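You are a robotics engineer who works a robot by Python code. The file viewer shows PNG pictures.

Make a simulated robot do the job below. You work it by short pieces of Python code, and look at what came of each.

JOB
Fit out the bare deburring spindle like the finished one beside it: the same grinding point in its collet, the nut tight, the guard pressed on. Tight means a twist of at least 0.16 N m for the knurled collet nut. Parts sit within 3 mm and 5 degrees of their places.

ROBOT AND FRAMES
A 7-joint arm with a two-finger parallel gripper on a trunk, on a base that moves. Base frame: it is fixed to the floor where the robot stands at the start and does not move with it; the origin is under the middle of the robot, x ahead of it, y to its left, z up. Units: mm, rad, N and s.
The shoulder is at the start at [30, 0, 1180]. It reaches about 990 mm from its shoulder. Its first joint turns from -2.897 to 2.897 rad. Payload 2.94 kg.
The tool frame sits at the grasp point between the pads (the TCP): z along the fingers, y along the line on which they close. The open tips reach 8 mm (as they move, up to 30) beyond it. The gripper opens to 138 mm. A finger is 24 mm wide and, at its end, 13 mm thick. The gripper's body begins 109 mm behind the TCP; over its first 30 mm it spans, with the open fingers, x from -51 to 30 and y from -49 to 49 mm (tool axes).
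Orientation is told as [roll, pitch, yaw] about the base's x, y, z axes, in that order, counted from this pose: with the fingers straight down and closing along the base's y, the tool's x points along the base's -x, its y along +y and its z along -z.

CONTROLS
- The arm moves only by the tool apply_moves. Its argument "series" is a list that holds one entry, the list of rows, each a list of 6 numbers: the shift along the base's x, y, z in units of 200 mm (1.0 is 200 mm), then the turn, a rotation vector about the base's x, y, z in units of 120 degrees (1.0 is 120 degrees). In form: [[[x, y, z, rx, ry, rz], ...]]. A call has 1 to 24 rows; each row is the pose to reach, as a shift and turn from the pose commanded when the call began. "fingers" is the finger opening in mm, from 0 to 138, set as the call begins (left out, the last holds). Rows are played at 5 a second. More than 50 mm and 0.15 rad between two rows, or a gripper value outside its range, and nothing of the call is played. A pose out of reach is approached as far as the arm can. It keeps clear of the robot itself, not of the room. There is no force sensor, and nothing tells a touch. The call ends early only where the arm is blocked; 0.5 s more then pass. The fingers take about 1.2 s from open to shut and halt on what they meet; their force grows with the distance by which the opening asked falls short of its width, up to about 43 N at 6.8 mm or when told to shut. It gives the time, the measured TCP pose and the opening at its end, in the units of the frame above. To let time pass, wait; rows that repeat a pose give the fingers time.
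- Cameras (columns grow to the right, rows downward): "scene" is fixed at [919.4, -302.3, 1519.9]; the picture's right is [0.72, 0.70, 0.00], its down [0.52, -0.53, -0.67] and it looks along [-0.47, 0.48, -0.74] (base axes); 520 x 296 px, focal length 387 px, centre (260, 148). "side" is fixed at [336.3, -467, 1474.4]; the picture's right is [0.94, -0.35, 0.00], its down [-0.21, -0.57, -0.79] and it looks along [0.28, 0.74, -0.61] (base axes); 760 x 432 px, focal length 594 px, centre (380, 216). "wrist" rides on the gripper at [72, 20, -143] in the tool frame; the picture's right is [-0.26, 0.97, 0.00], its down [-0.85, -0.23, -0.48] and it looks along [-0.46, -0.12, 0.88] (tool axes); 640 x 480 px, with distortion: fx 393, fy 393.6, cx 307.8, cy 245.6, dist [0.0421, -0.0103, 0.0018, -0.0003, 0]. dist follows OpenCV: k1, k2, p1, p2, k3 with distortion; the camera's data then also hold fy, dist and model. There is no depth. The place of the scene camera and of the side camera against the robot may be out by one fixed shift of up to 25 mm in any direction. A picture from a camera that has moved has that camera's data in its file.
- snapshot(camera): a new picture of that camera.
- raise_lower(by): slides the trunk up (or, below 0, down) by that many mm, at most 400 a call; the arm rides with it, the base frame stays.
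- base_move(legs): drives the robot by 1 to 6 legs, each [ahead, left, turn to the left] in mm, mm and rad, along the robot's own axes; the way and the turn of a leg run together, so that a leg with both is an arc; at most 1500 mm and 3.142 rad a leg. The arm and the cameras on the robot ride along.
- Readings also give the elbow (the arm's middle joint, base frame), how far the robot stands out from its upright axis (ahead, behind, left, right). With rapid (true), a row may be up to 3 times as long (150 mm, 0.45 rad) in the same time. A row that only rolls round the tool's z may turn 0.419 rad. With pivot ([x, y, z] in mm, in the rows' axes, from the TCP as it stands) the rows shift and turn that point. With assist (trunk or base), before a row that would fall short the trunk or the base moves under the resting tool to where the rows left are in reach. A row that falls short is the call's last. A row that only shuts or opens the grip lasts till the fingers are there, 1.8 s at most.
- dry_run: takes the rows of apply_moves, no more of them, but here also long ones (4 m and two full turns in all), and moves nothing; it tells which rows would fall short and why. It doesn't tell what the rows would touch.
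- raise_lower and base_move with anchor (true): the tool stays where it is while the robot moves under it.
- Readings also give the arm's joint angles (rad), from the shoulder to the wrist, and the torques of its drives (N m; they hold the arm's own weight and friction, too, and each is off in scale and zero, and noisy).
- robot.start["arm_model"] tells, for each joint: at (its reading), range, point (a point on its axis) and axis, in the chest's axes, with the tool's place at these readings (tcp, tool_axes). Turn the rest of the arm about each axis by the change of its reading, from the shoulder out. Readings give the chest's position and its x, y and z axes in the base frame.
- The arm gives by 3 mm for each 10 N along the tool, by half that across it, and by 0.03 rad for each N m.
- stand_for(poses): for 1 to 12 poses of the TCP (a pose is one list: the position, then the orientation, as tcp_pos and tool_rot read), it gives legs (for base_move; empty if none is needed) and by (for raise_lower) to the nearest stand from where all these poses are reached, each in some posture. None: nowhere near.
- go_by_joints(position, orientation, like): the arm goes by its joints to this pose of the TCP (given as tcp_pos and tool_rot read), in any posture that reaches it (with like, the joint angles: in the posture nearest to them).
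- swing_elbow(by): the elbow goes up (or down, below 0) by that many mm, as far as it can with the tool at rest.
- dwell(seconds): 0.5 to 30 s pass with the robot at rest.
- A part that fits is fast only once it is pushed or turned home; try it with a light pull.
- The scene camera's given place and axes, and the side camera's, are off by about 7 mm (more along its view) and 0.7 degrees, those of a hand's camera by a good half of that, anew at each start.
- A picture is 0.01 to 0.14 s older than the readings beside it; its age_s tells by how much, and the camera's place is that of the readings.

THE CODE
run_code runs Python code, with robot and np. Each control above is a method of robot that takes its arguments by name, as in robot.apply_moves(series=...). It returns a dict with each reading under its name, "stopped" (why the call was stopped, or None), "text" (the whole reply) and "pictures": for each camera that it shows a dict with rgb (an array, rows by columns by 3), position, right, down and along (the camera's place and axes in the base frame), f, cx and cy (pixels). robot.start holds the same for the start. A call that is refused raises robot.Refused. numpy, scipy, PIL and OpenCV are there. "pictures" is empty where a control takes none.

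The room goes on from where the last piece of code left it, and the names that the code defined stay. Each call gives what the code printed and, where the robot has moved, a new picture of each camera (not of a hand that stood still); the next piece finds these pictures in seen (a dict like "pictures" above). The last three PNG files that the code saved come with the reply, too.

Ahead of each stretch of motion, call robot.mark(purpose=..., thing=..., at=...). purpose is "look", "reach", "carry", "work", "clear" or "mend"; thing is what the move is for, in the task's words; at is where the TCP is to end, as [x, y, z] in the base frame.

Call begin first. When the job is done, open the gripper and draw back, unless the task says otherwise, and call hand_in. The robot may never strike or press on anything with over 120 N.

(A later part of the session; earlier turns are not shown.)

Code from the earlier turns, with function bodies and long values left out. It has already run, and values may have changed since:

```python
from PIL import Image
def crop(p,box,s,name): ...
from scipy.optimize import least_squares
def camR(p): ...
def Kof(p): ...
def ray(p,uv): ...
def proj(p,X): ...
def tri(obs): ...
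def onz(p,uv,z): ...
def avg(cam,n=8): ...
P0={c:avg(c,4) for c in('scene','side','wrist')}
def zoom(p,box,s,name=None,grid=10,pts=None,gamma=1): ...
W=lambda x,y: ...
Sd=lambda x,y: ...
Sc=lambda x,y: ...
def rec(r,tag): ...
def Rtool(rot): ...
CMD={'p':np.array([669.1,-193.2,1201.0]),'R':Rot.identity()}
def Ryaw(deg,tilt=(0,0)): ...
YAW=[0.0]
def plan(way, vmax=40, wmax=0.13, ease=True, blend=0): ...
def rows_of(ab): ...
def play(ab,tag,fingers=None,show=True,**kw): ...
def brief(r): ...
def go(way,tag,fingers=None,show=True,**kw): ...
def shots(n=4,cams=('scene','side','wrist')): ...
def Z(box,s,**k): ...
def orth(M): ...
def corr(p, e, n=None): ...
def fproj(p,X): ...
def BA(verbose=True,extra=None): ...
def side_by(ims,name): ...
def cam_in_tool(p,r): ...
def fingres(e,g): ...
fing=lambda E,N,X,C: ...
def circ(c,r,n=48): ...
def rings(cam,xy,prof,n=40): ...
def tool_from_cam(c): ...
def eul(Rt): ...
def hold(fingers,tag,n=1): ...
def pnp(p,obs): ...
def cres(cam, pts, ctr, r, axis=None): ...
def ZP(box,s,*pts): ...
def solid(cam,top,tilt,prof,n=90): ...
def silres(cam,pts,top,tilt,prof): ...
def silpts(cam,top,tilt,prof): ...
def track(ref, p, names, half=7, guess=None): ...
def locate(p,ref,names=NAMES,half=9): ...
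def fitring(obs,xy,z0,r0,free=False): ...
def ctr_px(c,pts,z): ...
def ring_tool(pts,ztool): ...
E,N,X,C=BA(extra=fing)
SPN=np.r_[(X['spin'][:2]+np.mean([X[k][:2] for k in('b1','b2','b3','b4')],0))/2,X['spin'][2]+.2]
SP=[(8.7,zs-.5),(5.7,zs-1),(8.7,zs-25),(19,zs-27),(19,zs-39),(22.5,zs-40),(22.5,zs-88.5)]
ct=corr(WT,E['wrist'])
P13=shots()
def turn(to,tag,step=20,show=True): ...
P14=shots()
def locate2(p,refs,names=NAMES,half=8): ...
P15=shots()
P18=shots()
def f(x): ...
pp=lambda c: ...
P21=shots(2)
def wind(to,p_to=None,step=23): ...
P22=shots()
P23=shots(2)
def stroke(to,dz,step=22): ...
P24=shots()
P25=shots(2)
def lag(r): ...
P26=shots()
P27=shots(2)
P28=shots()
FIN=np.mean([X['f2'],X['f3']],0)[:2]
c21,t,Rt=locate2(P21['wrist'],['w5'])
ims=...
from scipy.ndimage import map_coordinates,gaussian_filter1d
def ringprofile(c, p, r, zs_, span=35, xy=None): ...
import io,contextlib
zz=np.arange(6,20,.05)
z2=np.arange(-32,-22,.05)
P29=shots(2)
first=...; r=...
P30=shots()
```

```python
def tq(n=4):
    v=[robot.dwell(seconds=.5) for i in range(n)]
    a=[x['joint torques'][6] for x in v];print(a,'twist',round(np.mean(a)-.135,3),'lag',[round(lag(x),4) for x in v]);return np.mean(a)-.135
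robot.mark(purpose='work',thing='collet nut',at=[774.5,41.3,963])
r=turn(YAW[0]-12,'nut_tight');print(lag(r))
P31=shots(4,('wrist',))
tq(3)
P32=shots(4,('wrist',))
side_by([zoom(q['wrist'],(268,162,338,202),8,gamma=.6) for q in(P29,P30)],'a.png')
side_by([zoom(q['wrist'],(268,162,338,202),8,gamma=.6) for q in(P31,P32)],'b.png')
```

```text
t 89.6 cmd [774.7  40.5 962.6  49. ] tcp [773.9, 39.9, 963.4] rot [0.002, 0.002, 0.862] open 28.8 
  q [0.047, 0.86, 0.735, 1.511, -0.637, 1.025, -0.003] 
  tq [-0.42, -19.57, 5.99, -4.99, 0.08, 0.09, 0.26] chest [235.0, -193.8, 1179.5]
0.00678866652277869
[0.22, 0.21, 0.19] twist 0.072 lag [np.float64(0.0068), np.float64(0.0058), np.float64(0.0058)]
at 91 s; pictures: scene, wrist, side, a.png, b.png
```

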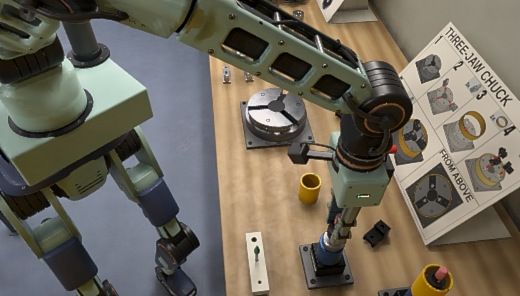

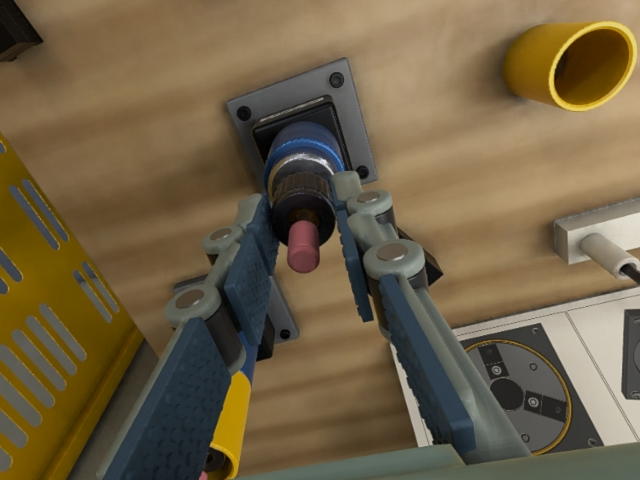

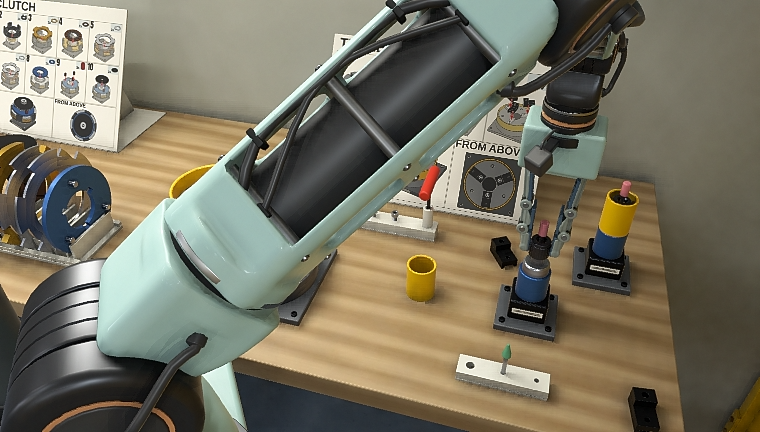

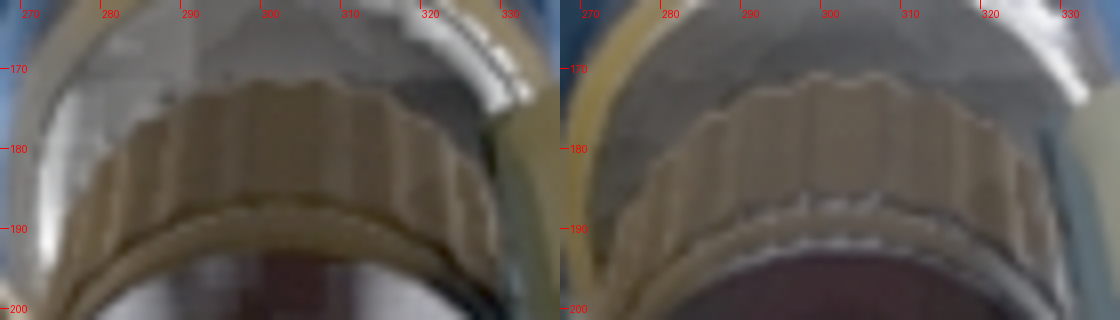

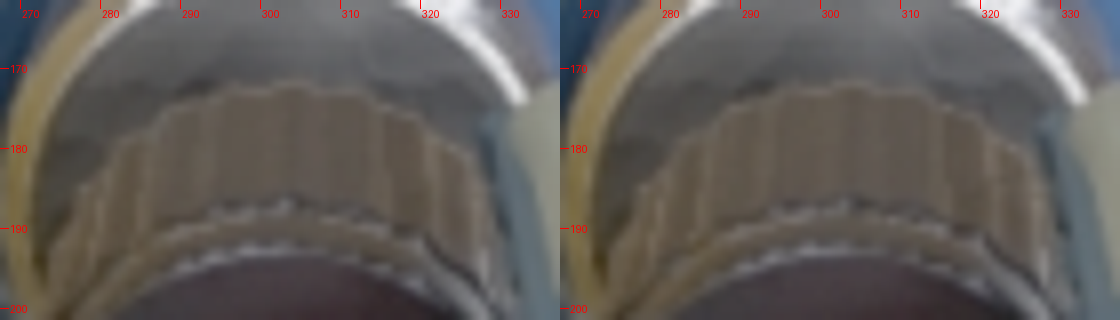

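```python
robot.mark(purpose='work',thing='collet nut',at=[774.5,41.3,963])
r=hold(0,'nut_squeeze')
P33=shots(4,('wrist',))
r=turn(YAW[0]-20,'nut_tight2');print(lag(r))
P34=shots(4,('wrist',))
tq(1)
side_by([zoom(q['wrist'],(268,162,338,202),8,gamma=.6) for q in(P33,P34)],'a.png')
```

```text
t 91.7 cmd [774.7  40.5 962.6  49. ] tcp [773.9, 40.0, 963.4] rot [0.001, 0.004, 0.861] open 28.8 
  q [0.045, 0.86, 0.735, 1.511, -0.637, 1.023, -0.003] 
  tq [-0.19, -19.11, 6.37, -5.31, -0.01, 0.12, 0.15] chest [235.0, -193.8, 1179.5]
t 92.5 cmd [774.7  40.5 962.6  29. ] tcp [773.6, 39.8, 963.4] rot [0.001, 0.004, 0.518] open 28.8 
  q [0.016, 0.841, 0.681, 1.513, -0.588, 1.002, 0.309] 
  tq [-0.28, -18.85, 5.8, -5.89, 0.25, 0.08, 0.41] chest [235.0, -193.1, 1180.9]
0.011854516921644248
[0.38] twist 0.245 lag [np.float64(0.0119)]
at 93 s; pictures: scene, wrist, side, a.png
```

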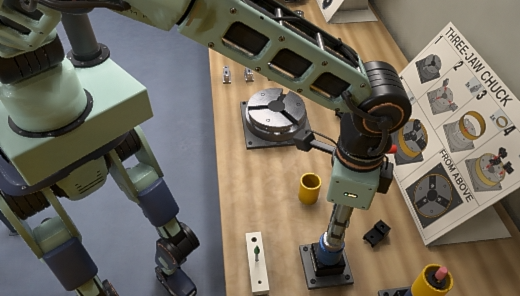

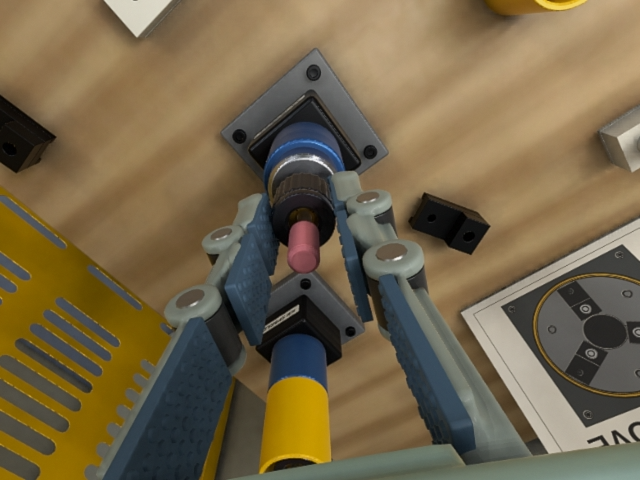

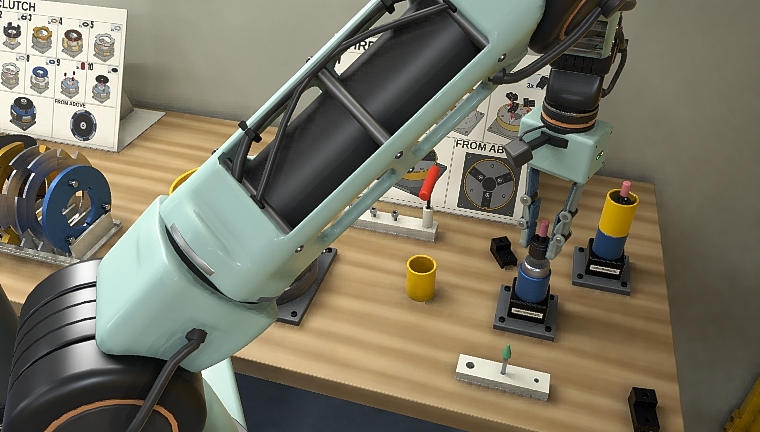

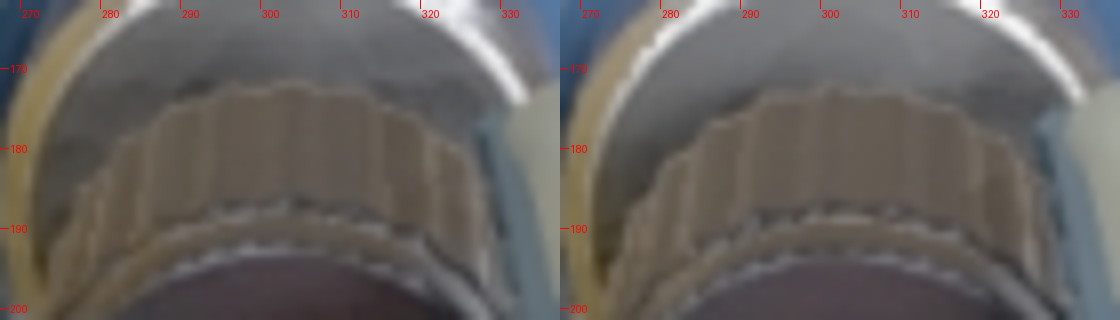

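```python
robot.mark(purpose='clear',thing='collet nut',at=[774.5,41.3,1025])
r=hold(64,'nut_release_final')
P35=shots(2)
OFF=np.array([-.6,.5,.3])
tgt=np.array([X['guard'][0],X['guard'][1],905.])
p=CMD['p'].copy()
way=[(p+[0,0,72],29),(np.array([690,107,1022]),29),(tgt-OFF+[0,0,50],29),(tgt-OFF,29)]
ab=plan(way,vmax=34,blend=14);print(ab)
robot.mark(purpose='reach',thing='guard',at=list(tgt))
r=play(ab,'guard_hover')
P36=shots()
c=corr(P36['wrist'],E['wrist'])
zoom(P36['wrist'],(235,110,375,265),6.5,'a.png',gamma=.7,pts=rings(c,X['guard'],[(22.7,859.7),(22.7,801)]))
zoom(P36['side'],(515,175,645,300),8,'b.png',gamma=.7)
```

```text
t 93.8 cmd [774.7  40.5 962.6  29. ] tcp [773.7, 39.9, 963.4] rot [0.001, 0.004, 0.509] open 63.7 
  q [0.016, 0.84, 0.679, 1.513, -0.585, 1.002, 0.318] 
  tq [-0.1, -19.32, 5.88, -5.32, -0.01, 0.2, 0.15] chest [235.1, -193.1, 1180.9]
[[ 774.7    40.5   970.39   29.  ]
 [ 774.7    40.5   993.76   29.  ]
 [ 774.34   40.78 1024.89   29.  ]
 [ 753.12   57.44 1031.39   29.  ]
 [ 728.77   76.56 1027.77   29.  ]
 [ 704.43   95.67 1024.15   29.  ]
 [ 682.72  112.68 1011.55   29.  ]
 [ 666.45  125.37  988.2    29.  ]
 [ 650.19  138.06  964.85   29.  ]
 [ 643.11  143.59  935.86   29.  ]
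 [ 643.11  143.59  912.49   29.  ]
 [ 643.11  143.59  904.7    29.  ]]
t 96.5 cmd [643.11 143.59 904.7   29.  ] tcp [642.5, 144.8, 904.0] rot [0.001, 0.006, 0.509] open 64.1 
  q [-0.26, 0.822, 0.63, 1.754, -0.649, 0.789, 0.709] 
  tq [-0.24, -18.3, 5.5, -4.19, -0.09, 0.08, 0.18] chest [235.1, -193.0, 1181.1]
at 97 s; pictures: scene, wrist, side, a.png, b.png
```

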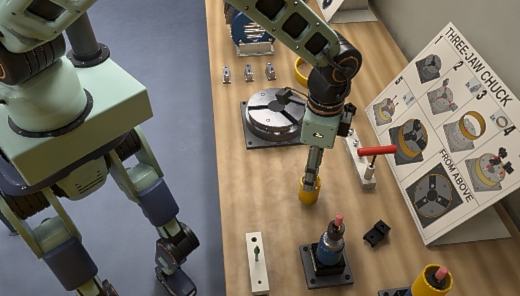

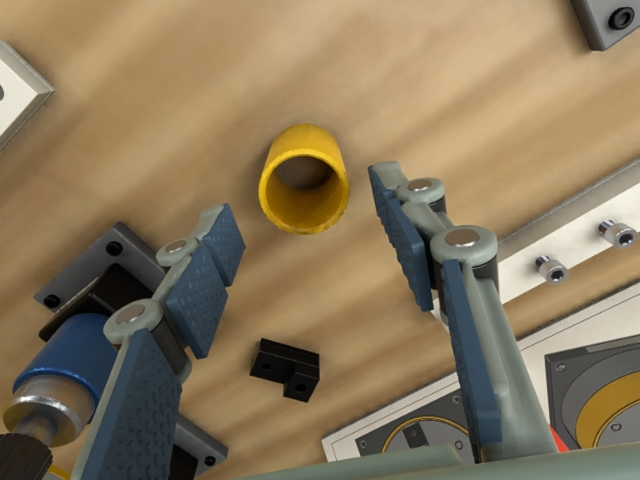

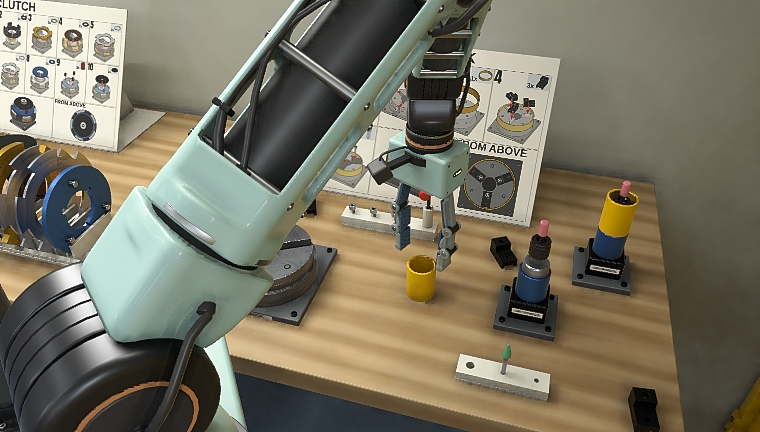

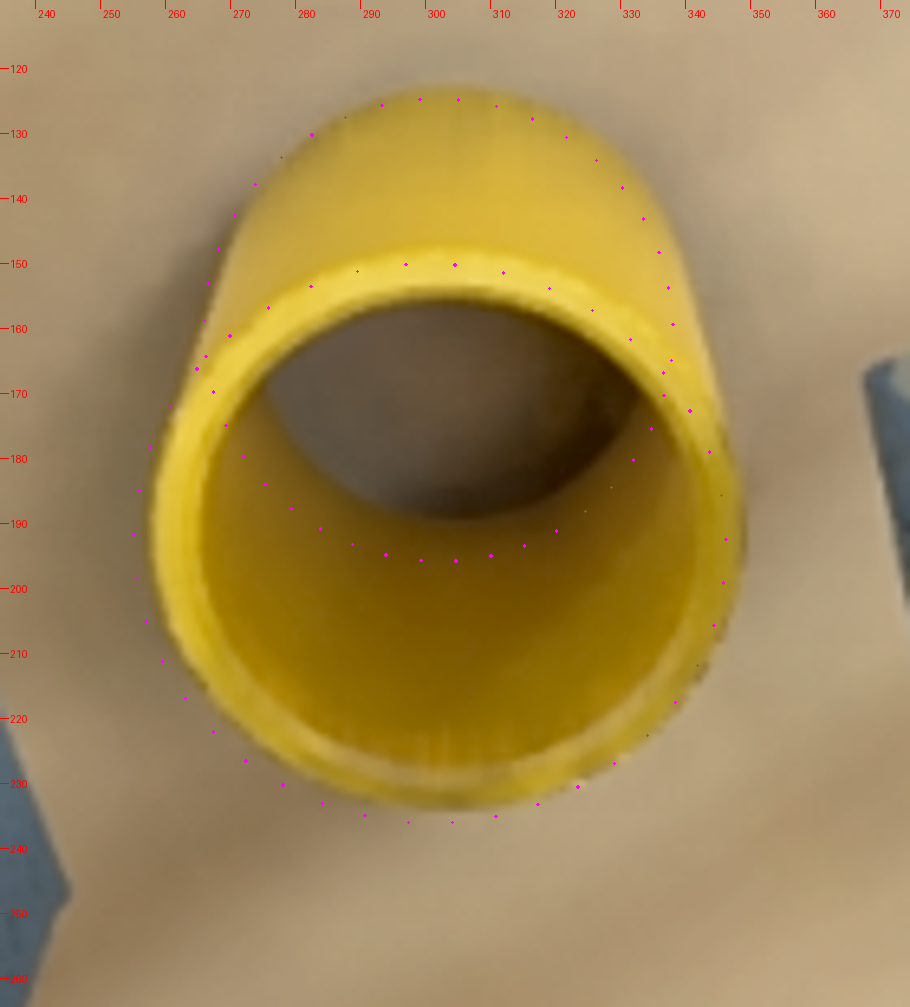

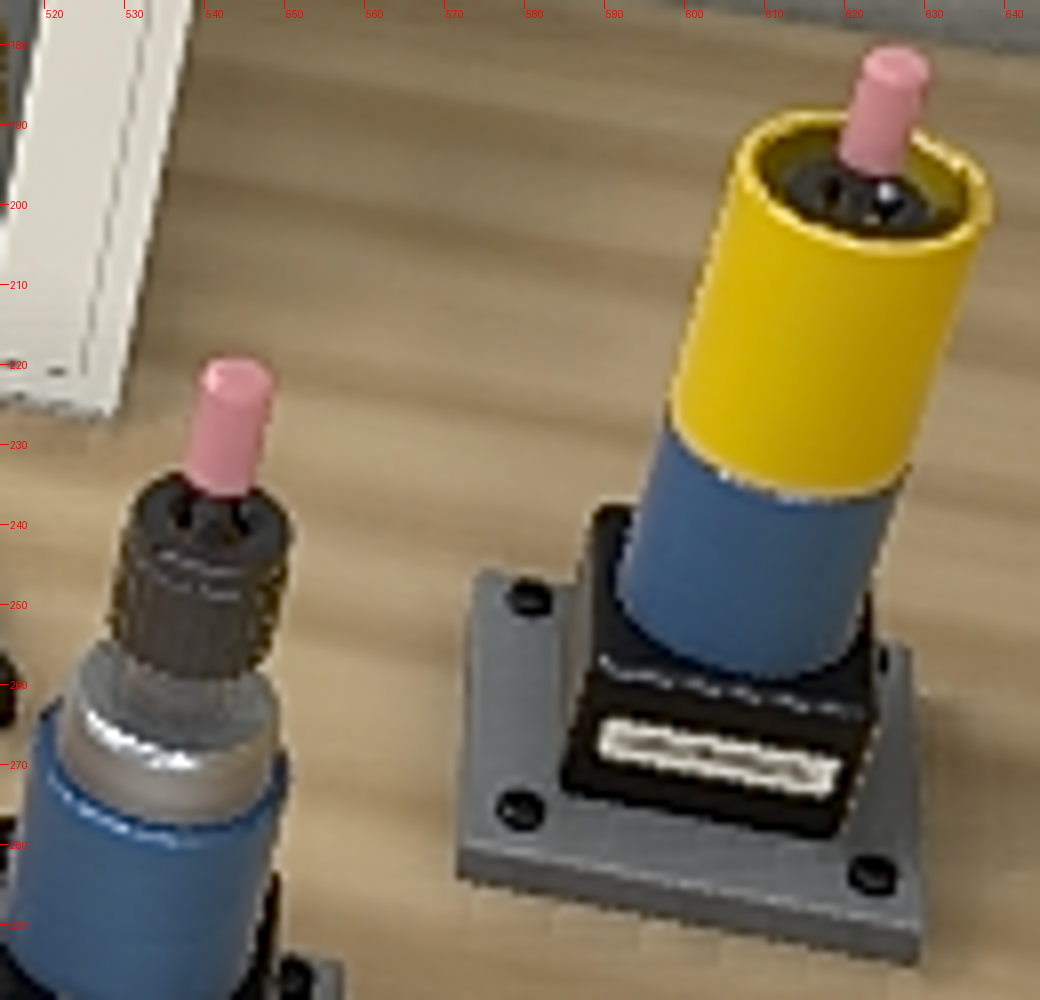

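```python
c36,t,Rt=locate2(P36['wrist'],['w9','w5','w2','w11'],half=10)
gt=ZP((235,110),6.5,(150,520),(200,690),(300,778),(450,811),(600,772),(705,670),(747,520),(450,246),(290,293),(620,300))
a=ring_tool(gt,t[2]-859.4);print(a)
d=Rt@np.r_[a[0]-[0,.1],0];print(d)
robot.mark(purpose='reach',thing='guard',at=[642.5,144.1,867])
r=go([(CMD['p']+[d[0],d[1],867.0-t[2]],29)],'guard_down',vmax=16)
P37a=shots(2,('wrist',))
r=hold(0,'guard_grip')
P37=shots()
side_by([zoom(q['wrist'],(235,130,375,290),4.5,gamma=.7) for q in(P37a,P37)],'a.png')
```

```text
['r2', 'b1'] rms 0.15 tool [642.89 144.05 905.26] [ 0.16  0.23 29.17] off [-0.22  0.46  0.56]
(array([ 0.22, -0.03]), np.float64(22.946814986055625), np.float64(0.24398724059934196))
[-0.13 -0.22  0.  ]
t 98.0 cmd [642.98 143.36 866.44  29.  ] tcp [641.4, 144.3, 867.1] rot [0.001, 0.004, 0.509] open 63.4 
  q [-0.298, 0.887, 0.574, 1.754, -0.691, 0.717, 0.74] 
  tq [0.17, -18.58, 5.44, -3.78, -0.02, 0.19, 0.1] chest [235.1, -193.0, 1181.1]
t 99.0 cmd [642.98 143.36 866.44  29.  ] tcp [641.6, 144.1, 867.2] rot [0.001, 0.004, 0.509] open 45.4 
  q [-0.297, 0.887, 0.576, 1.754, -0.691, 0.717, 0.738] 
  tq [-0.07, -18.32, 5.5, -3.98, -0.03, 0.17, 0.14] chest [235.1, -193.1, 1181.1]
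at 99 s; pictures: scene, wrist, side, a.png
```

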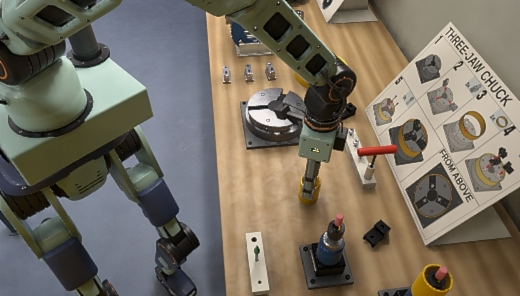

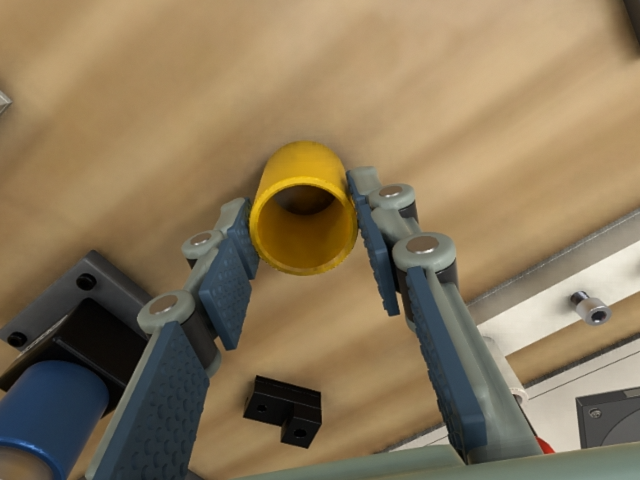

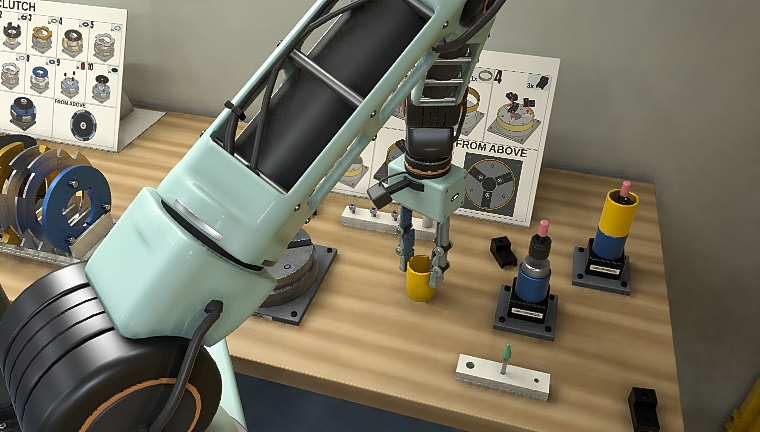

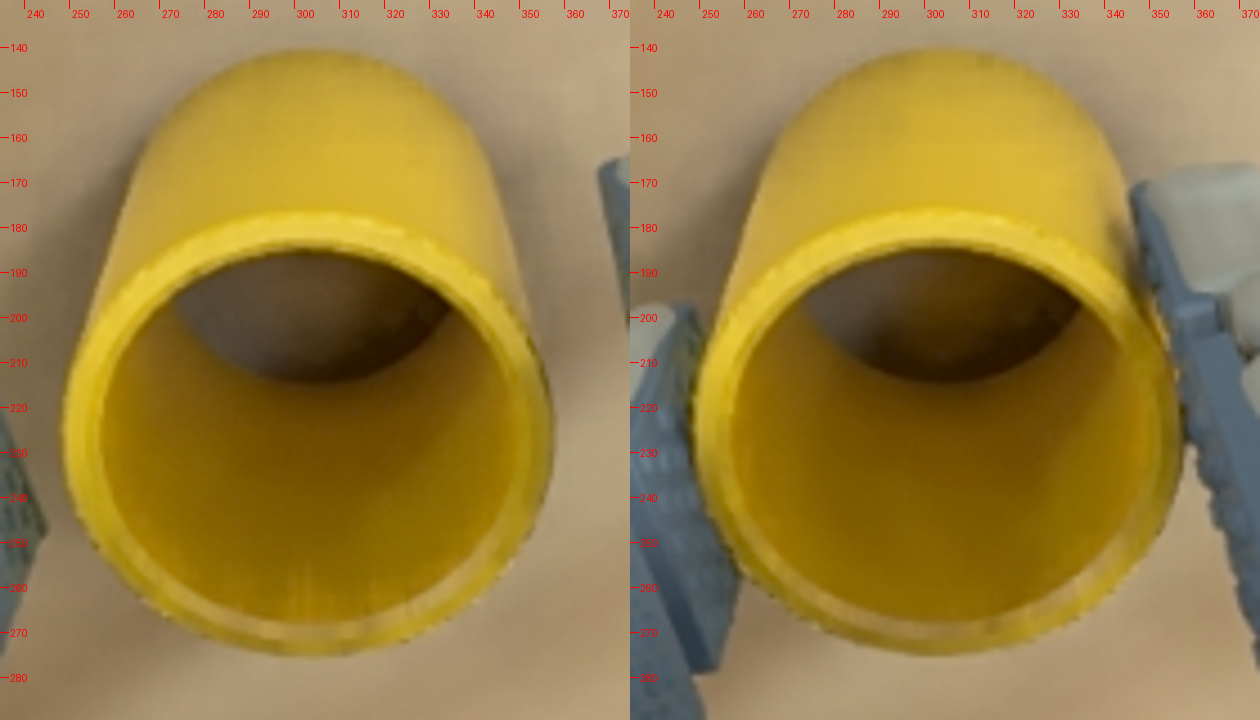

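```python
OFF=np.array([-.3,.4,.5])
tgt=np.r_[SPN[:2],984.]
robot.mark(purpose='carry',thing='guard',at=list(tgt))
p=CMD['p'].copy();q=tgt-OFF
way=[(p+[0,0,90],29),(np.r_[p[:2]+.45*(q[:2]-p[:2]),1080],29),(np.r_[q[:2],1085],29),(np.r_[q[:2],1060],29)]
ab=plan(way,vmax=32,blend=14)
ab=np.vstack([ab]+[np.r_[q[:2],z,29] for z in(1050,1036,1020,1005,993,986,q[2])]);print(ab)
r=play(ab,'guard_over')
P38=shots()
c38,t,Rt=locate2(P38['wrist'],['w5','w2','w11'])
zoom(P38['wrist'],(235,110,375,290),5.5,'a.png',gamma=.7,pts=np.vstack([rings(c38,SPN,SP[3:6])]))
side_by([zoom(P38['side'],(510,205,570,295),10,gamma=.7),zoom(P38['scene'],(310,200,360,265),13,gamma=.7)],'b.png')
```

```text
[[ 642.98  143.36  874.24   29.  ]
 [ 642.98  143.36  897.62   29.  ]
 [ 642.98  143.36  928.8    29.  ]
 [ 645.39  141.49  959.63   29.  ]
 [ 657.52  132.07  986.71   29.  ]
 [ 670.31  122.13 1013.35   29.  ]
 [ 683.11  112.19 1039.99   29.  ]
 [ 695.9   102.25 1066.64   29.  ]
 [ 716.28   86.41 1080.96   29.  ]
 [ 740.87   67.31 1082.66   29.  ]
 [ 765.46   48.2  1084.24   29.  ]
 [ 774.84   40.91 1067.8    29.  ]
 [ 774.84   40.91 1060.     29.  ]
 [ 774.84   40.91 1050.     29.  ]
 [ 774.84   40.91 1036.     29.  ]
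 [ 774.84   40.91 1020.     29.  ]
 [ 774.84   40.91 1005.     29.  ]
 [ 774.84   40.91  993.     29.  ]
 [ 774.84   40.91  986.     29.  ]
 [ 774.84   40.91  983.5    29.  ]]
t 103.3 cmd [774.84  40.91 983.5   29.  ] tcp [773.5, 41.2, 984.1] rot [0.001, 0.004, 0.509] open 45.4 
  q [0.019, 0.805, 0.686, 1.506, -0.557, 1.035, 0.298] 
  tq [0.0, -18.86, 5.72, -5.49, -0.09, 0.08, 0.16] chest [235.0, -193.1, 1180.9]
['r4', 'b2', 'b1', 'b3', 'f3'] rms 0.09 tool [773.43  41.11 984.5 ] [ 0.17  0.15 29.26] off [-1.41  0.2   1.  ]
at 103 s; pictures: scene, wrist, side, a.png, b.png
```

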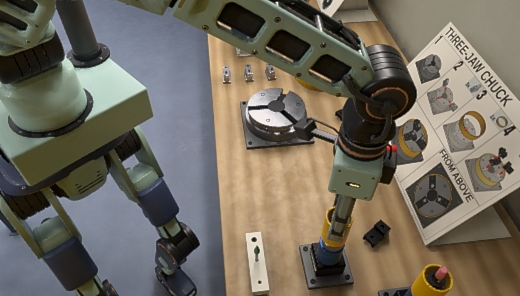

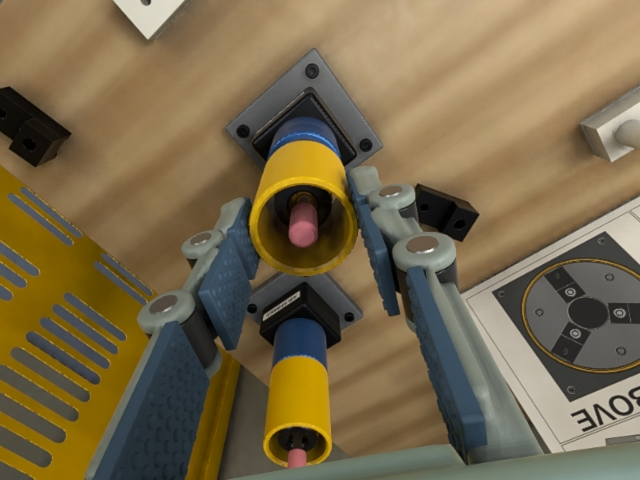

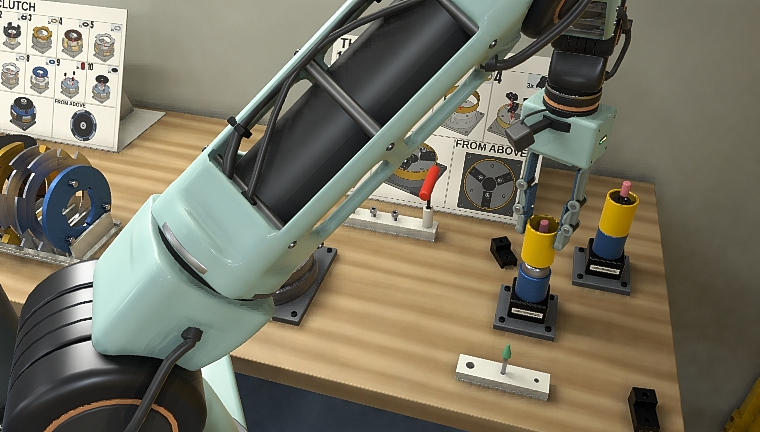

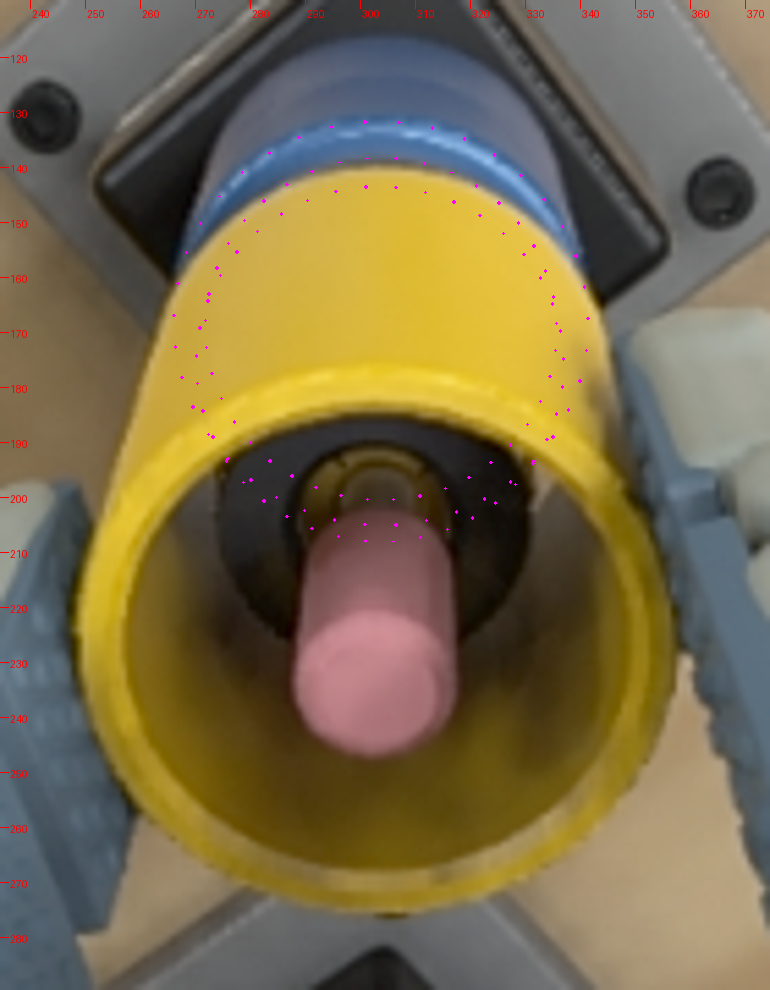

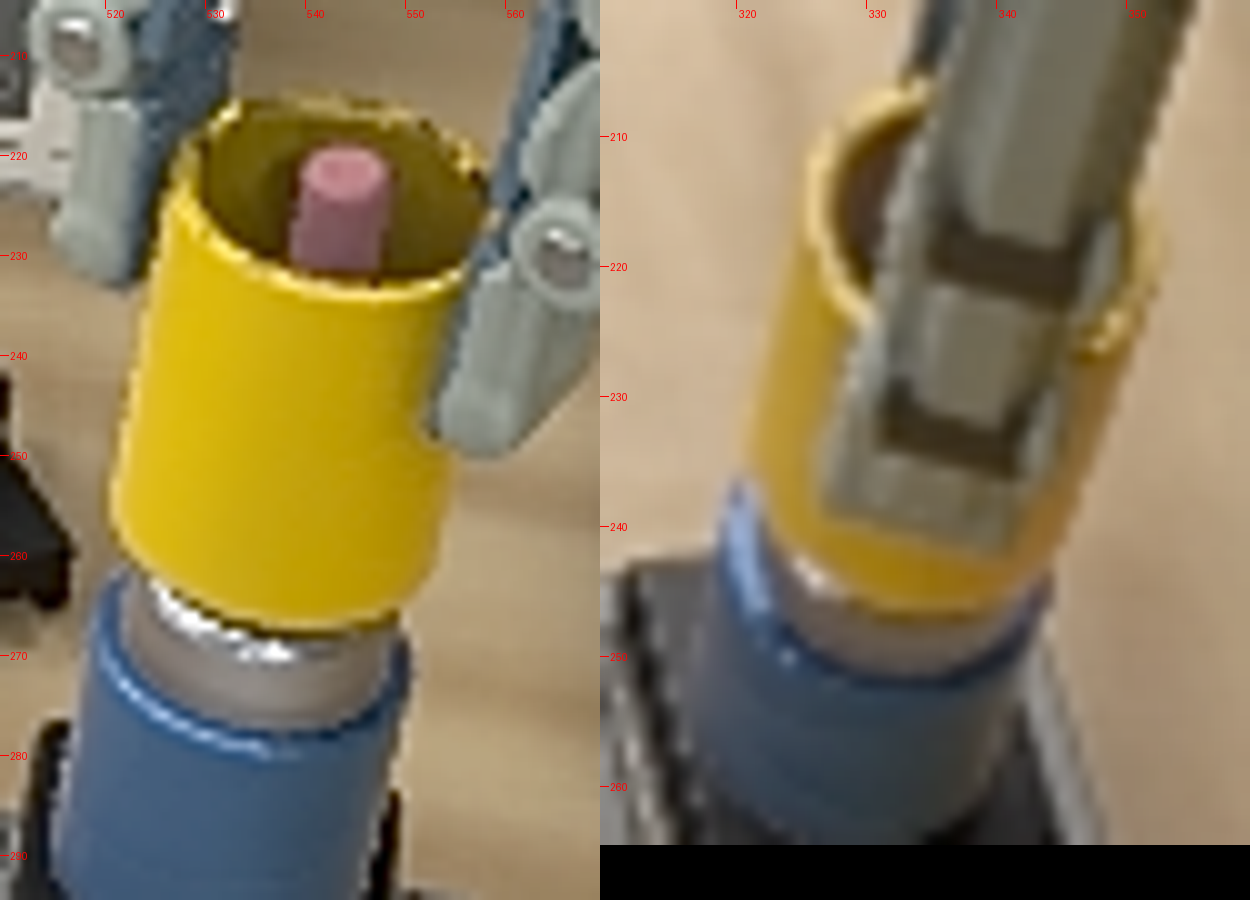

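```python
gt=ZP((235,110),5.5,(75,630),(120,780),(230,880),(380,913),(530,875),(630,780),(678,630),(380,365),(200,425),(560,425))
a=ring_tool(gt,8.1);print(a)
gb=ZP((235,110),5.5,(380,167),(280,190),(480,190),(200,255),(560,250))
s=least_squares(lambda x:cres(ct,gb,np.r_[x,66.3],22.7),[0,0]);print(s.x,s.fun)
GT=np.r_[a[0],7.7];GB=np.r_[s.x,66.3]
e=t+Rt@GB-SPN;print('bottom',e,'top',t+Rt@GT-SPN)
robot.mark(purpose='work',thing='guard',at=[774.5,41.3,962.7])
p=CMD['p']-np.r_[e[:2],0]*.9
ab=np.array([np.r_[p+[0,0,d],29] for d in(-1.5,-5,-9,-13,-17,-20.5,-23.5,-25.5)])
r=play(ab,'guard_press')
P39=shots()
c39,t,Rt=locate2(P39['wrist'],['w5','w2','w11'])
print('bottom',t+Rt@GB-SPN)
side_by([zoom(q['wrist'],(235,110,375,290),4.5,gamma=.7) for q in(P38,P39)],'a.png')
zoom(P39['side'],(505,175,645,310),7,'b.png',gamma=.7)
```

```text
(array([-1.13, -0.12]), np.float64(22.822872673660303), np.float64(0.3753408341128086))
[-0.89 -0.15] [ 0.13  0.07 -0.13 -0.12 -0.01]
bottom [ -0.51   0.19 -17.61] top [-0.1   0.25 40.99]
t 105.1 cmd [775.3   40.74 958.    29.  ] tcp [773.6, 40.6, 961.2] rot [0.002, 0.004, 0.509] open 45.4 
  q [0.007, 0.84, 0.663, 1.511, -0.572, 0.997, 0.307] 
  tq [-0.49, -15.59, 4.73, -4.56, -0.13, -0.36, 0.09] chest [235.1, -194.0, 1180.5]
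['r4', 'b2', 'b3', 'f1', 'f2', 'b1', 'f3'] rms 0.11 tool [774.18  40.71 961.96] [ 0.31  0.19 29.2 ] off [-1.12 -0.03  3.96]
bottom [  0.12  -0.09 -40.15]
at 105 s; pictures: scene, wrist, side, a.png, b.png
```

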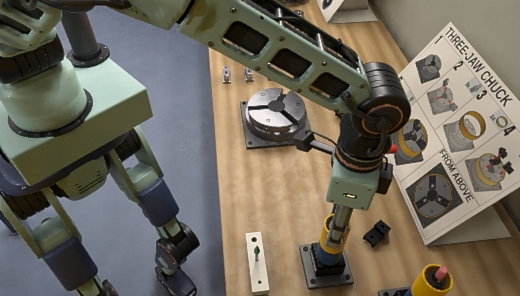

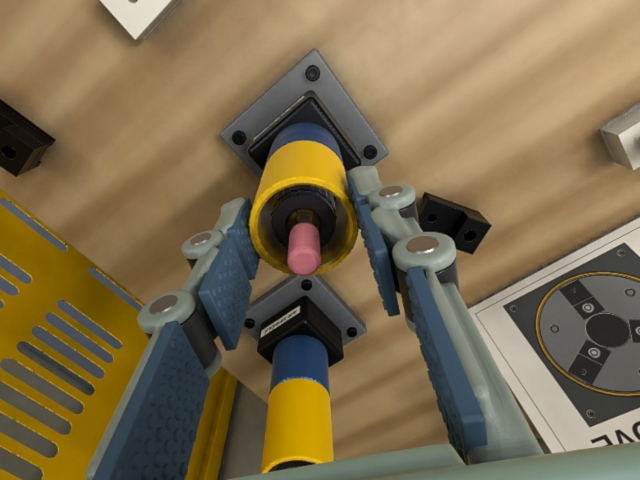

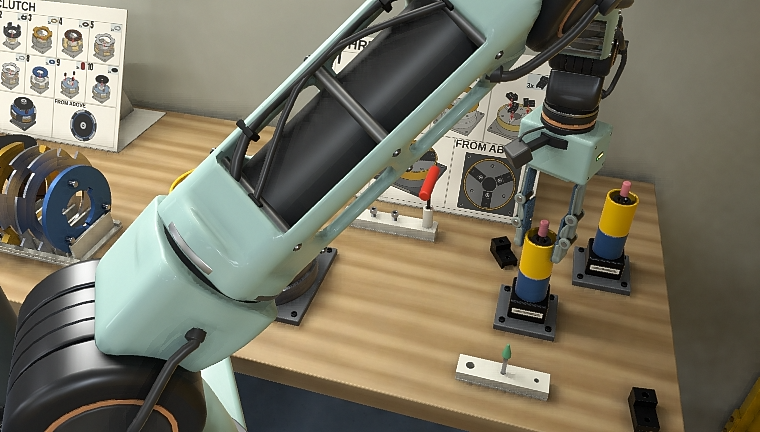

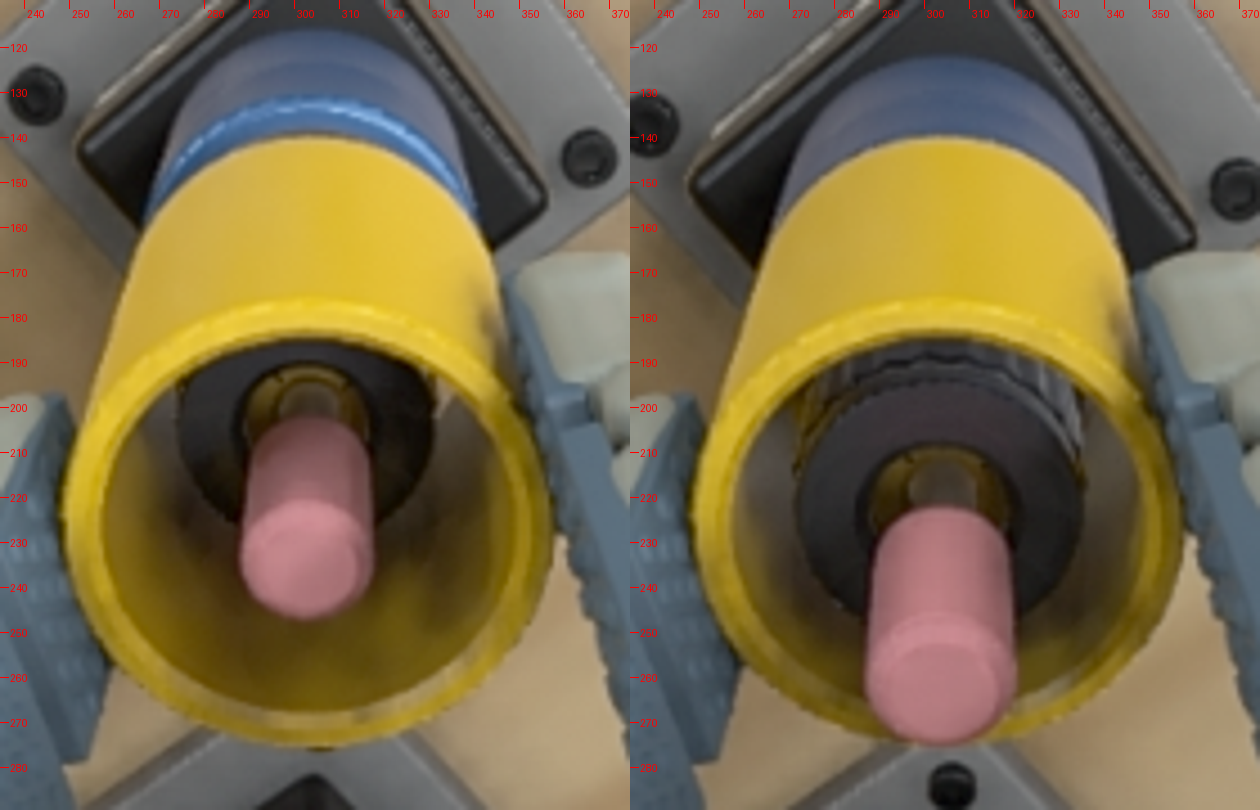

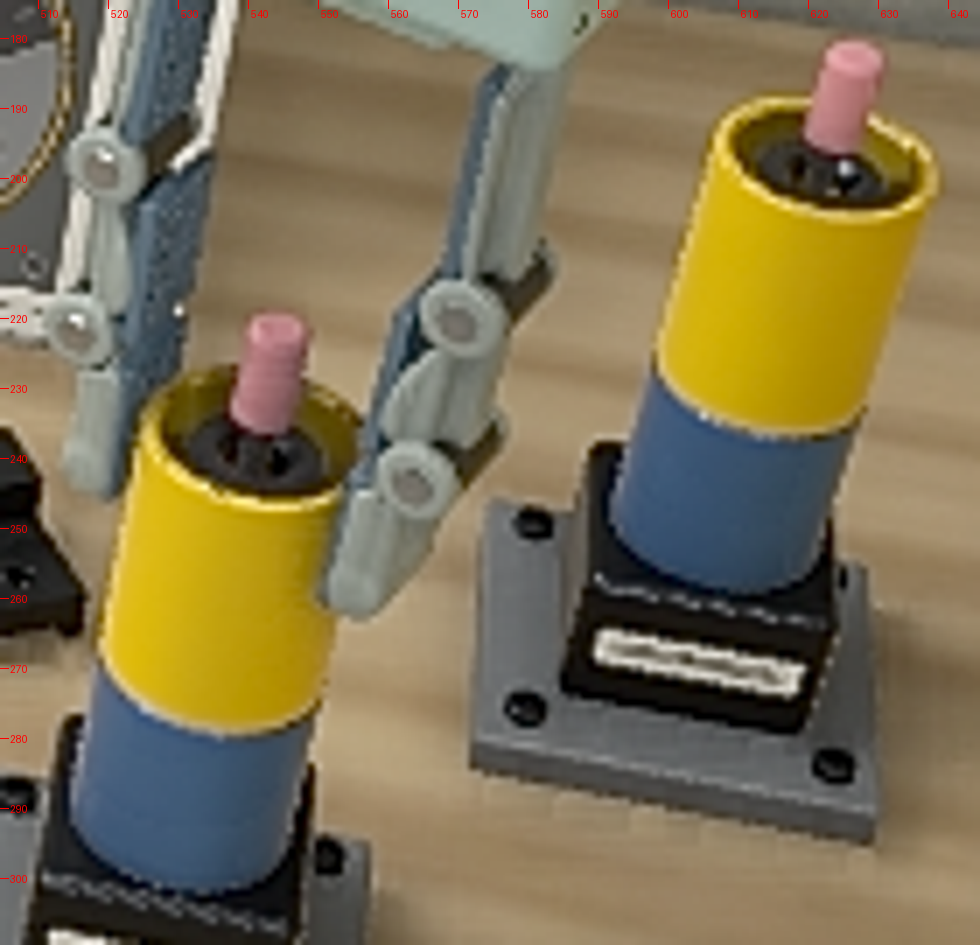

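```python
robot.mark(purpose='work',thing='guard',at=[774.3,41,962])
p=CMD['p'].copy()
r=play(np.array([np.r_[p+[0,0,d],29] for d in(-1.5,-2.8)]),'guard_press2')
P40=shots(2)
c40,t,Rt=locate2(P40['wrist'],['w5','w2','w11']);print('bottom',t+Rt@GB-SPN)
r=play(np.array([np.r_[p[:2],z,29] for z in(958,961.5,963.6)]),'guard_pull')
P41=shots(2)
c41,t,Rt=locate2(P41['wrist'],['w5','w2','w11']);print('bottom',t+Rt@GB-SPN)
side_by([zoom(q['wrist'],(255,110,355,290),4,gamma=.7) for q in(P39,P40,P41)],'a.png')
side_by([zoom(q['side'],(512,215,562,295),8,gamma=.7) for q in(P39,P40,P41)],'b.png')
```

```text
t 105.6 cmd [775.3   40.74 955.2   29.  ] tcp [773.6, 40.6, 961.2] rot [0.002, 0.004, 0.509] open 45.4 
  q [0.005, 0.841, 0.663, 1.508, -0.572, 0.998, 0.305] 
  tq [-0.21, -13.95, 3.84, -4.65, -0.51, -0.78, 0.08] chest [234.8, -192.8, 1180.4]
['r4', 'b2', 'b3', 'f1', 'f2', 'b1', 'f3'] rms 0.09 tool [774.24  40.66 961.89] [ 0.32  0.21 29.21] off [-1.06 -0.08  6.69]
bottom [  0.16  -0.14 -40.22]
t 106.4 cmd [775.3   40.74 963.6   29.  ] tcp [773.6, 40.6, 961.2] rot [0.002, 0.006, 0.509] open 45.4 
  q [0.007, 0.836, 0.663, 1.513, -0.571, 0.997, 0.307] 
  tq [-0.06, -22.29, 6.72, -7.05, -0.09, -0.35, 0.08] chest [236.5, -192.4, 1180.5]
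['r4', 'b2', 'b3', 'f1', 'f2', 'b1', 'f3'] rms 0.09 tool [774.27  40.71 961.93] [ 0.31  0.26 29.21] off [-1.03 -0.03 -1.67]
bottom [  0.14  -0.12 -40.18]
at 106 s; pictures: scene, wrist, side, a.png, b.png
```

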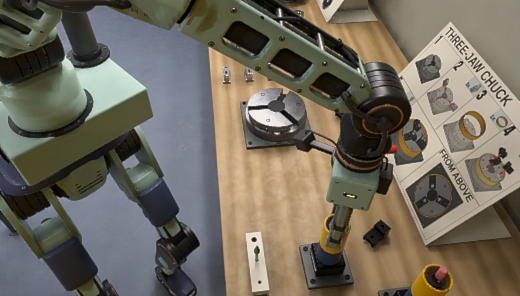

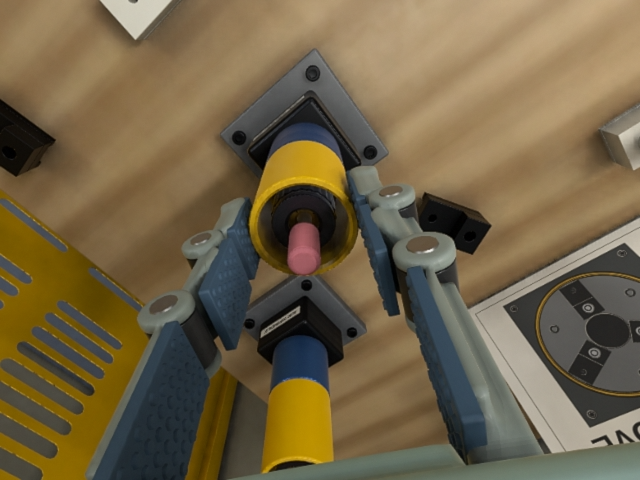

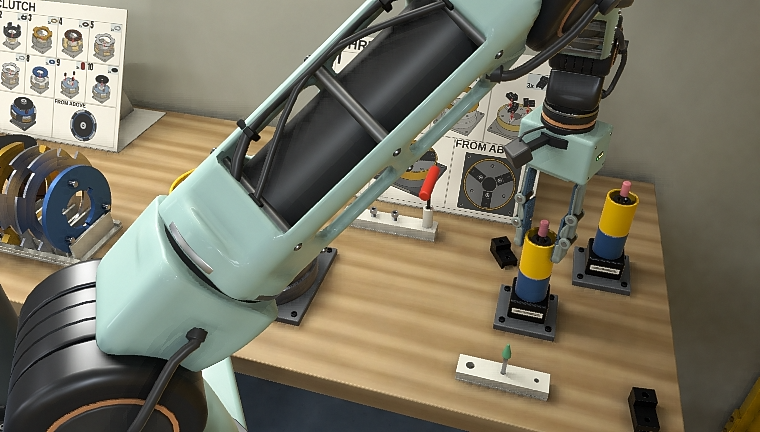

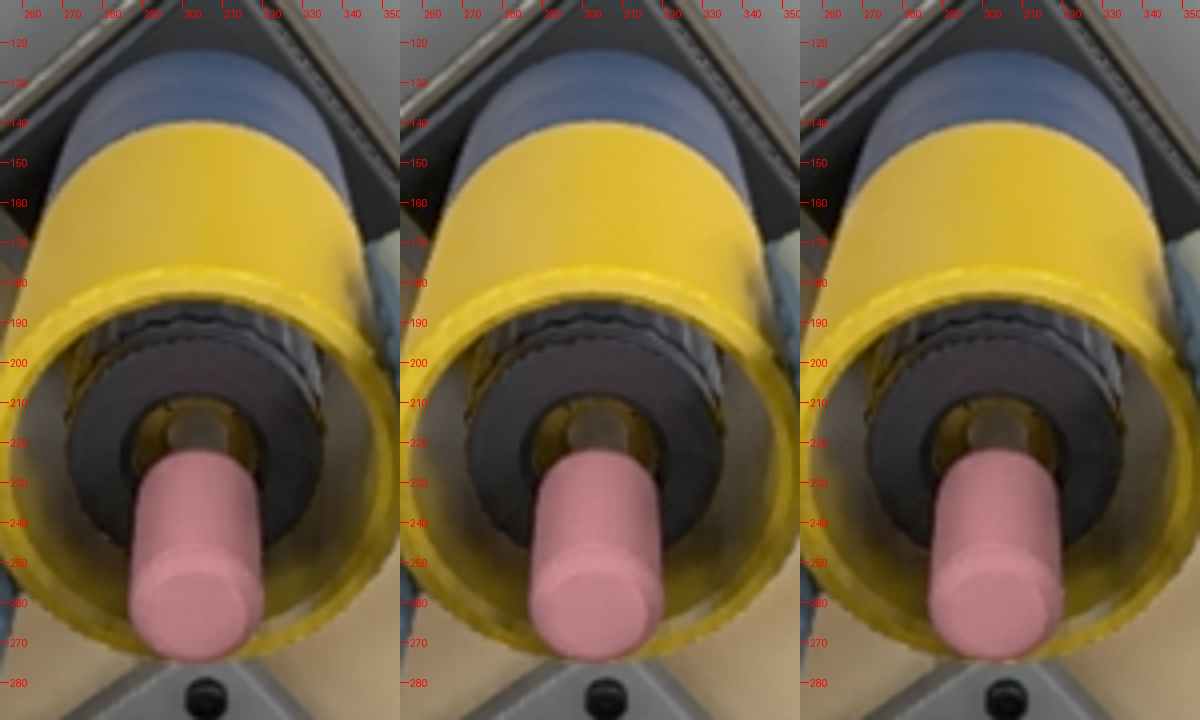

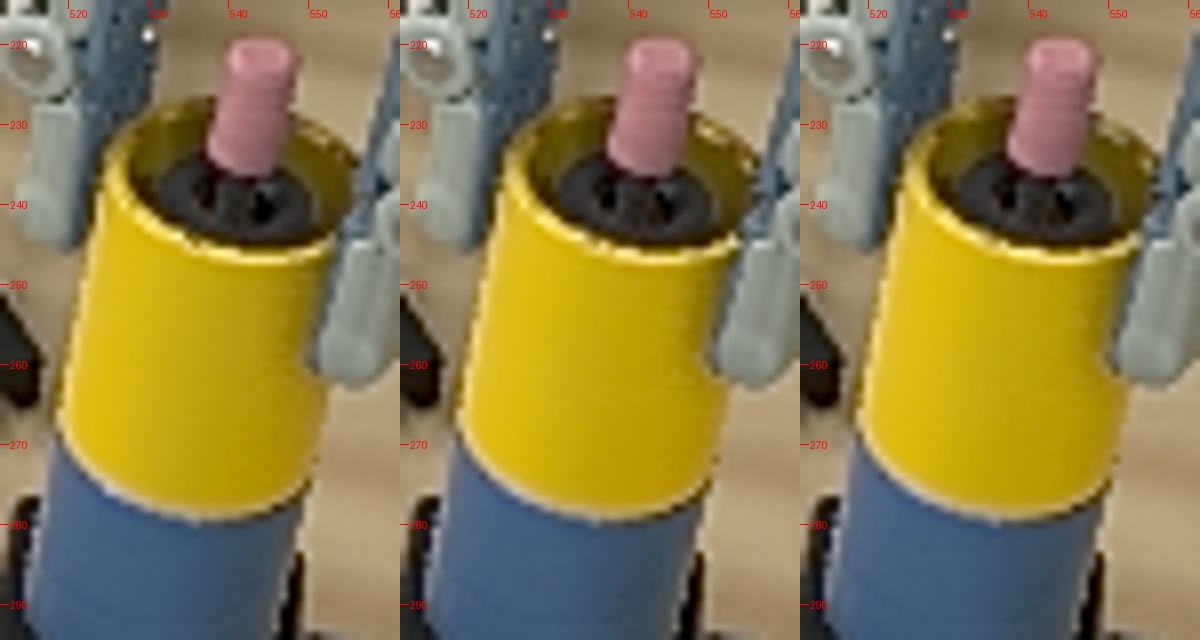

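```python
robot.mark(purpose='clear',thing='guard',at=[735,25,1090])
r=hold(75,'guard_release')
p=CMD['p'].copy()
r=go([(p+[0,0,75],29),(np.array([735,25,1090.]),29)],'retreat',vmax=32,blend=14)
P42=shots()
cs=corr(P42['side'],E['side']);cc=corr(P42['scene'],E['scene'])
prof=[(22.7,SPN[2]+18.9),(22.7,SPN[2]-39.7),(6,SPN[2]+45),(13.6,SPN[2]+13.9)]
zoom(P42['side'],(500,170,650,310),7,'a.png',gamma=.7,pts=np.vstack([rings(cs,SPN,prof,30),rings(cs,FIN,prof,30)]))
zoom(P42['wrist'],(220,100,400,400),3.5,'b.png',gamma=.7)
d=np.abs(P42['scene']['rgb'].astype(int)-P0['scene']['rgb']).sum(2)
side_by([Image.fromarray(P0['scene']['rgb']),Image.fromarray(np.clip(d*2,0,255).astype(np.uint8)).convert('RGB')],'c.png')
```

```text
t 107.6 cmd [775.3   40.74 963.6   29.  ] tcp [774.0, 40.8, 964.5] rot [0.002, 0.006, 0.509] open 75.1 
  q [0.005, 0.836, 0.663, 1.508, -0.569, 1.002, 0.305] 
  tq [-0.18, -18.92, 5.9, -5.14, 0.0, 0.21, 0.15] chest [236.4, -192.4, 1180.8]
t 109.5 cmd [ 735.   25. 1090.   29.] tcp [732.9, 22.7, 1091.1] rot [0.004, 0.0, 0.508] open 75.1 
  q [0.136, 0.574, 0.805, 1.583, -0.435, 1.173, 0.251] 
  tq [-0.71, -15.06, 5.17, -6.34, 0.05, 0.24, 0.09] chest [236.4, -192.4, 1180.8]
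at 109 s; pictures: scene, wrist, side, a.png, b.png, c.png
```

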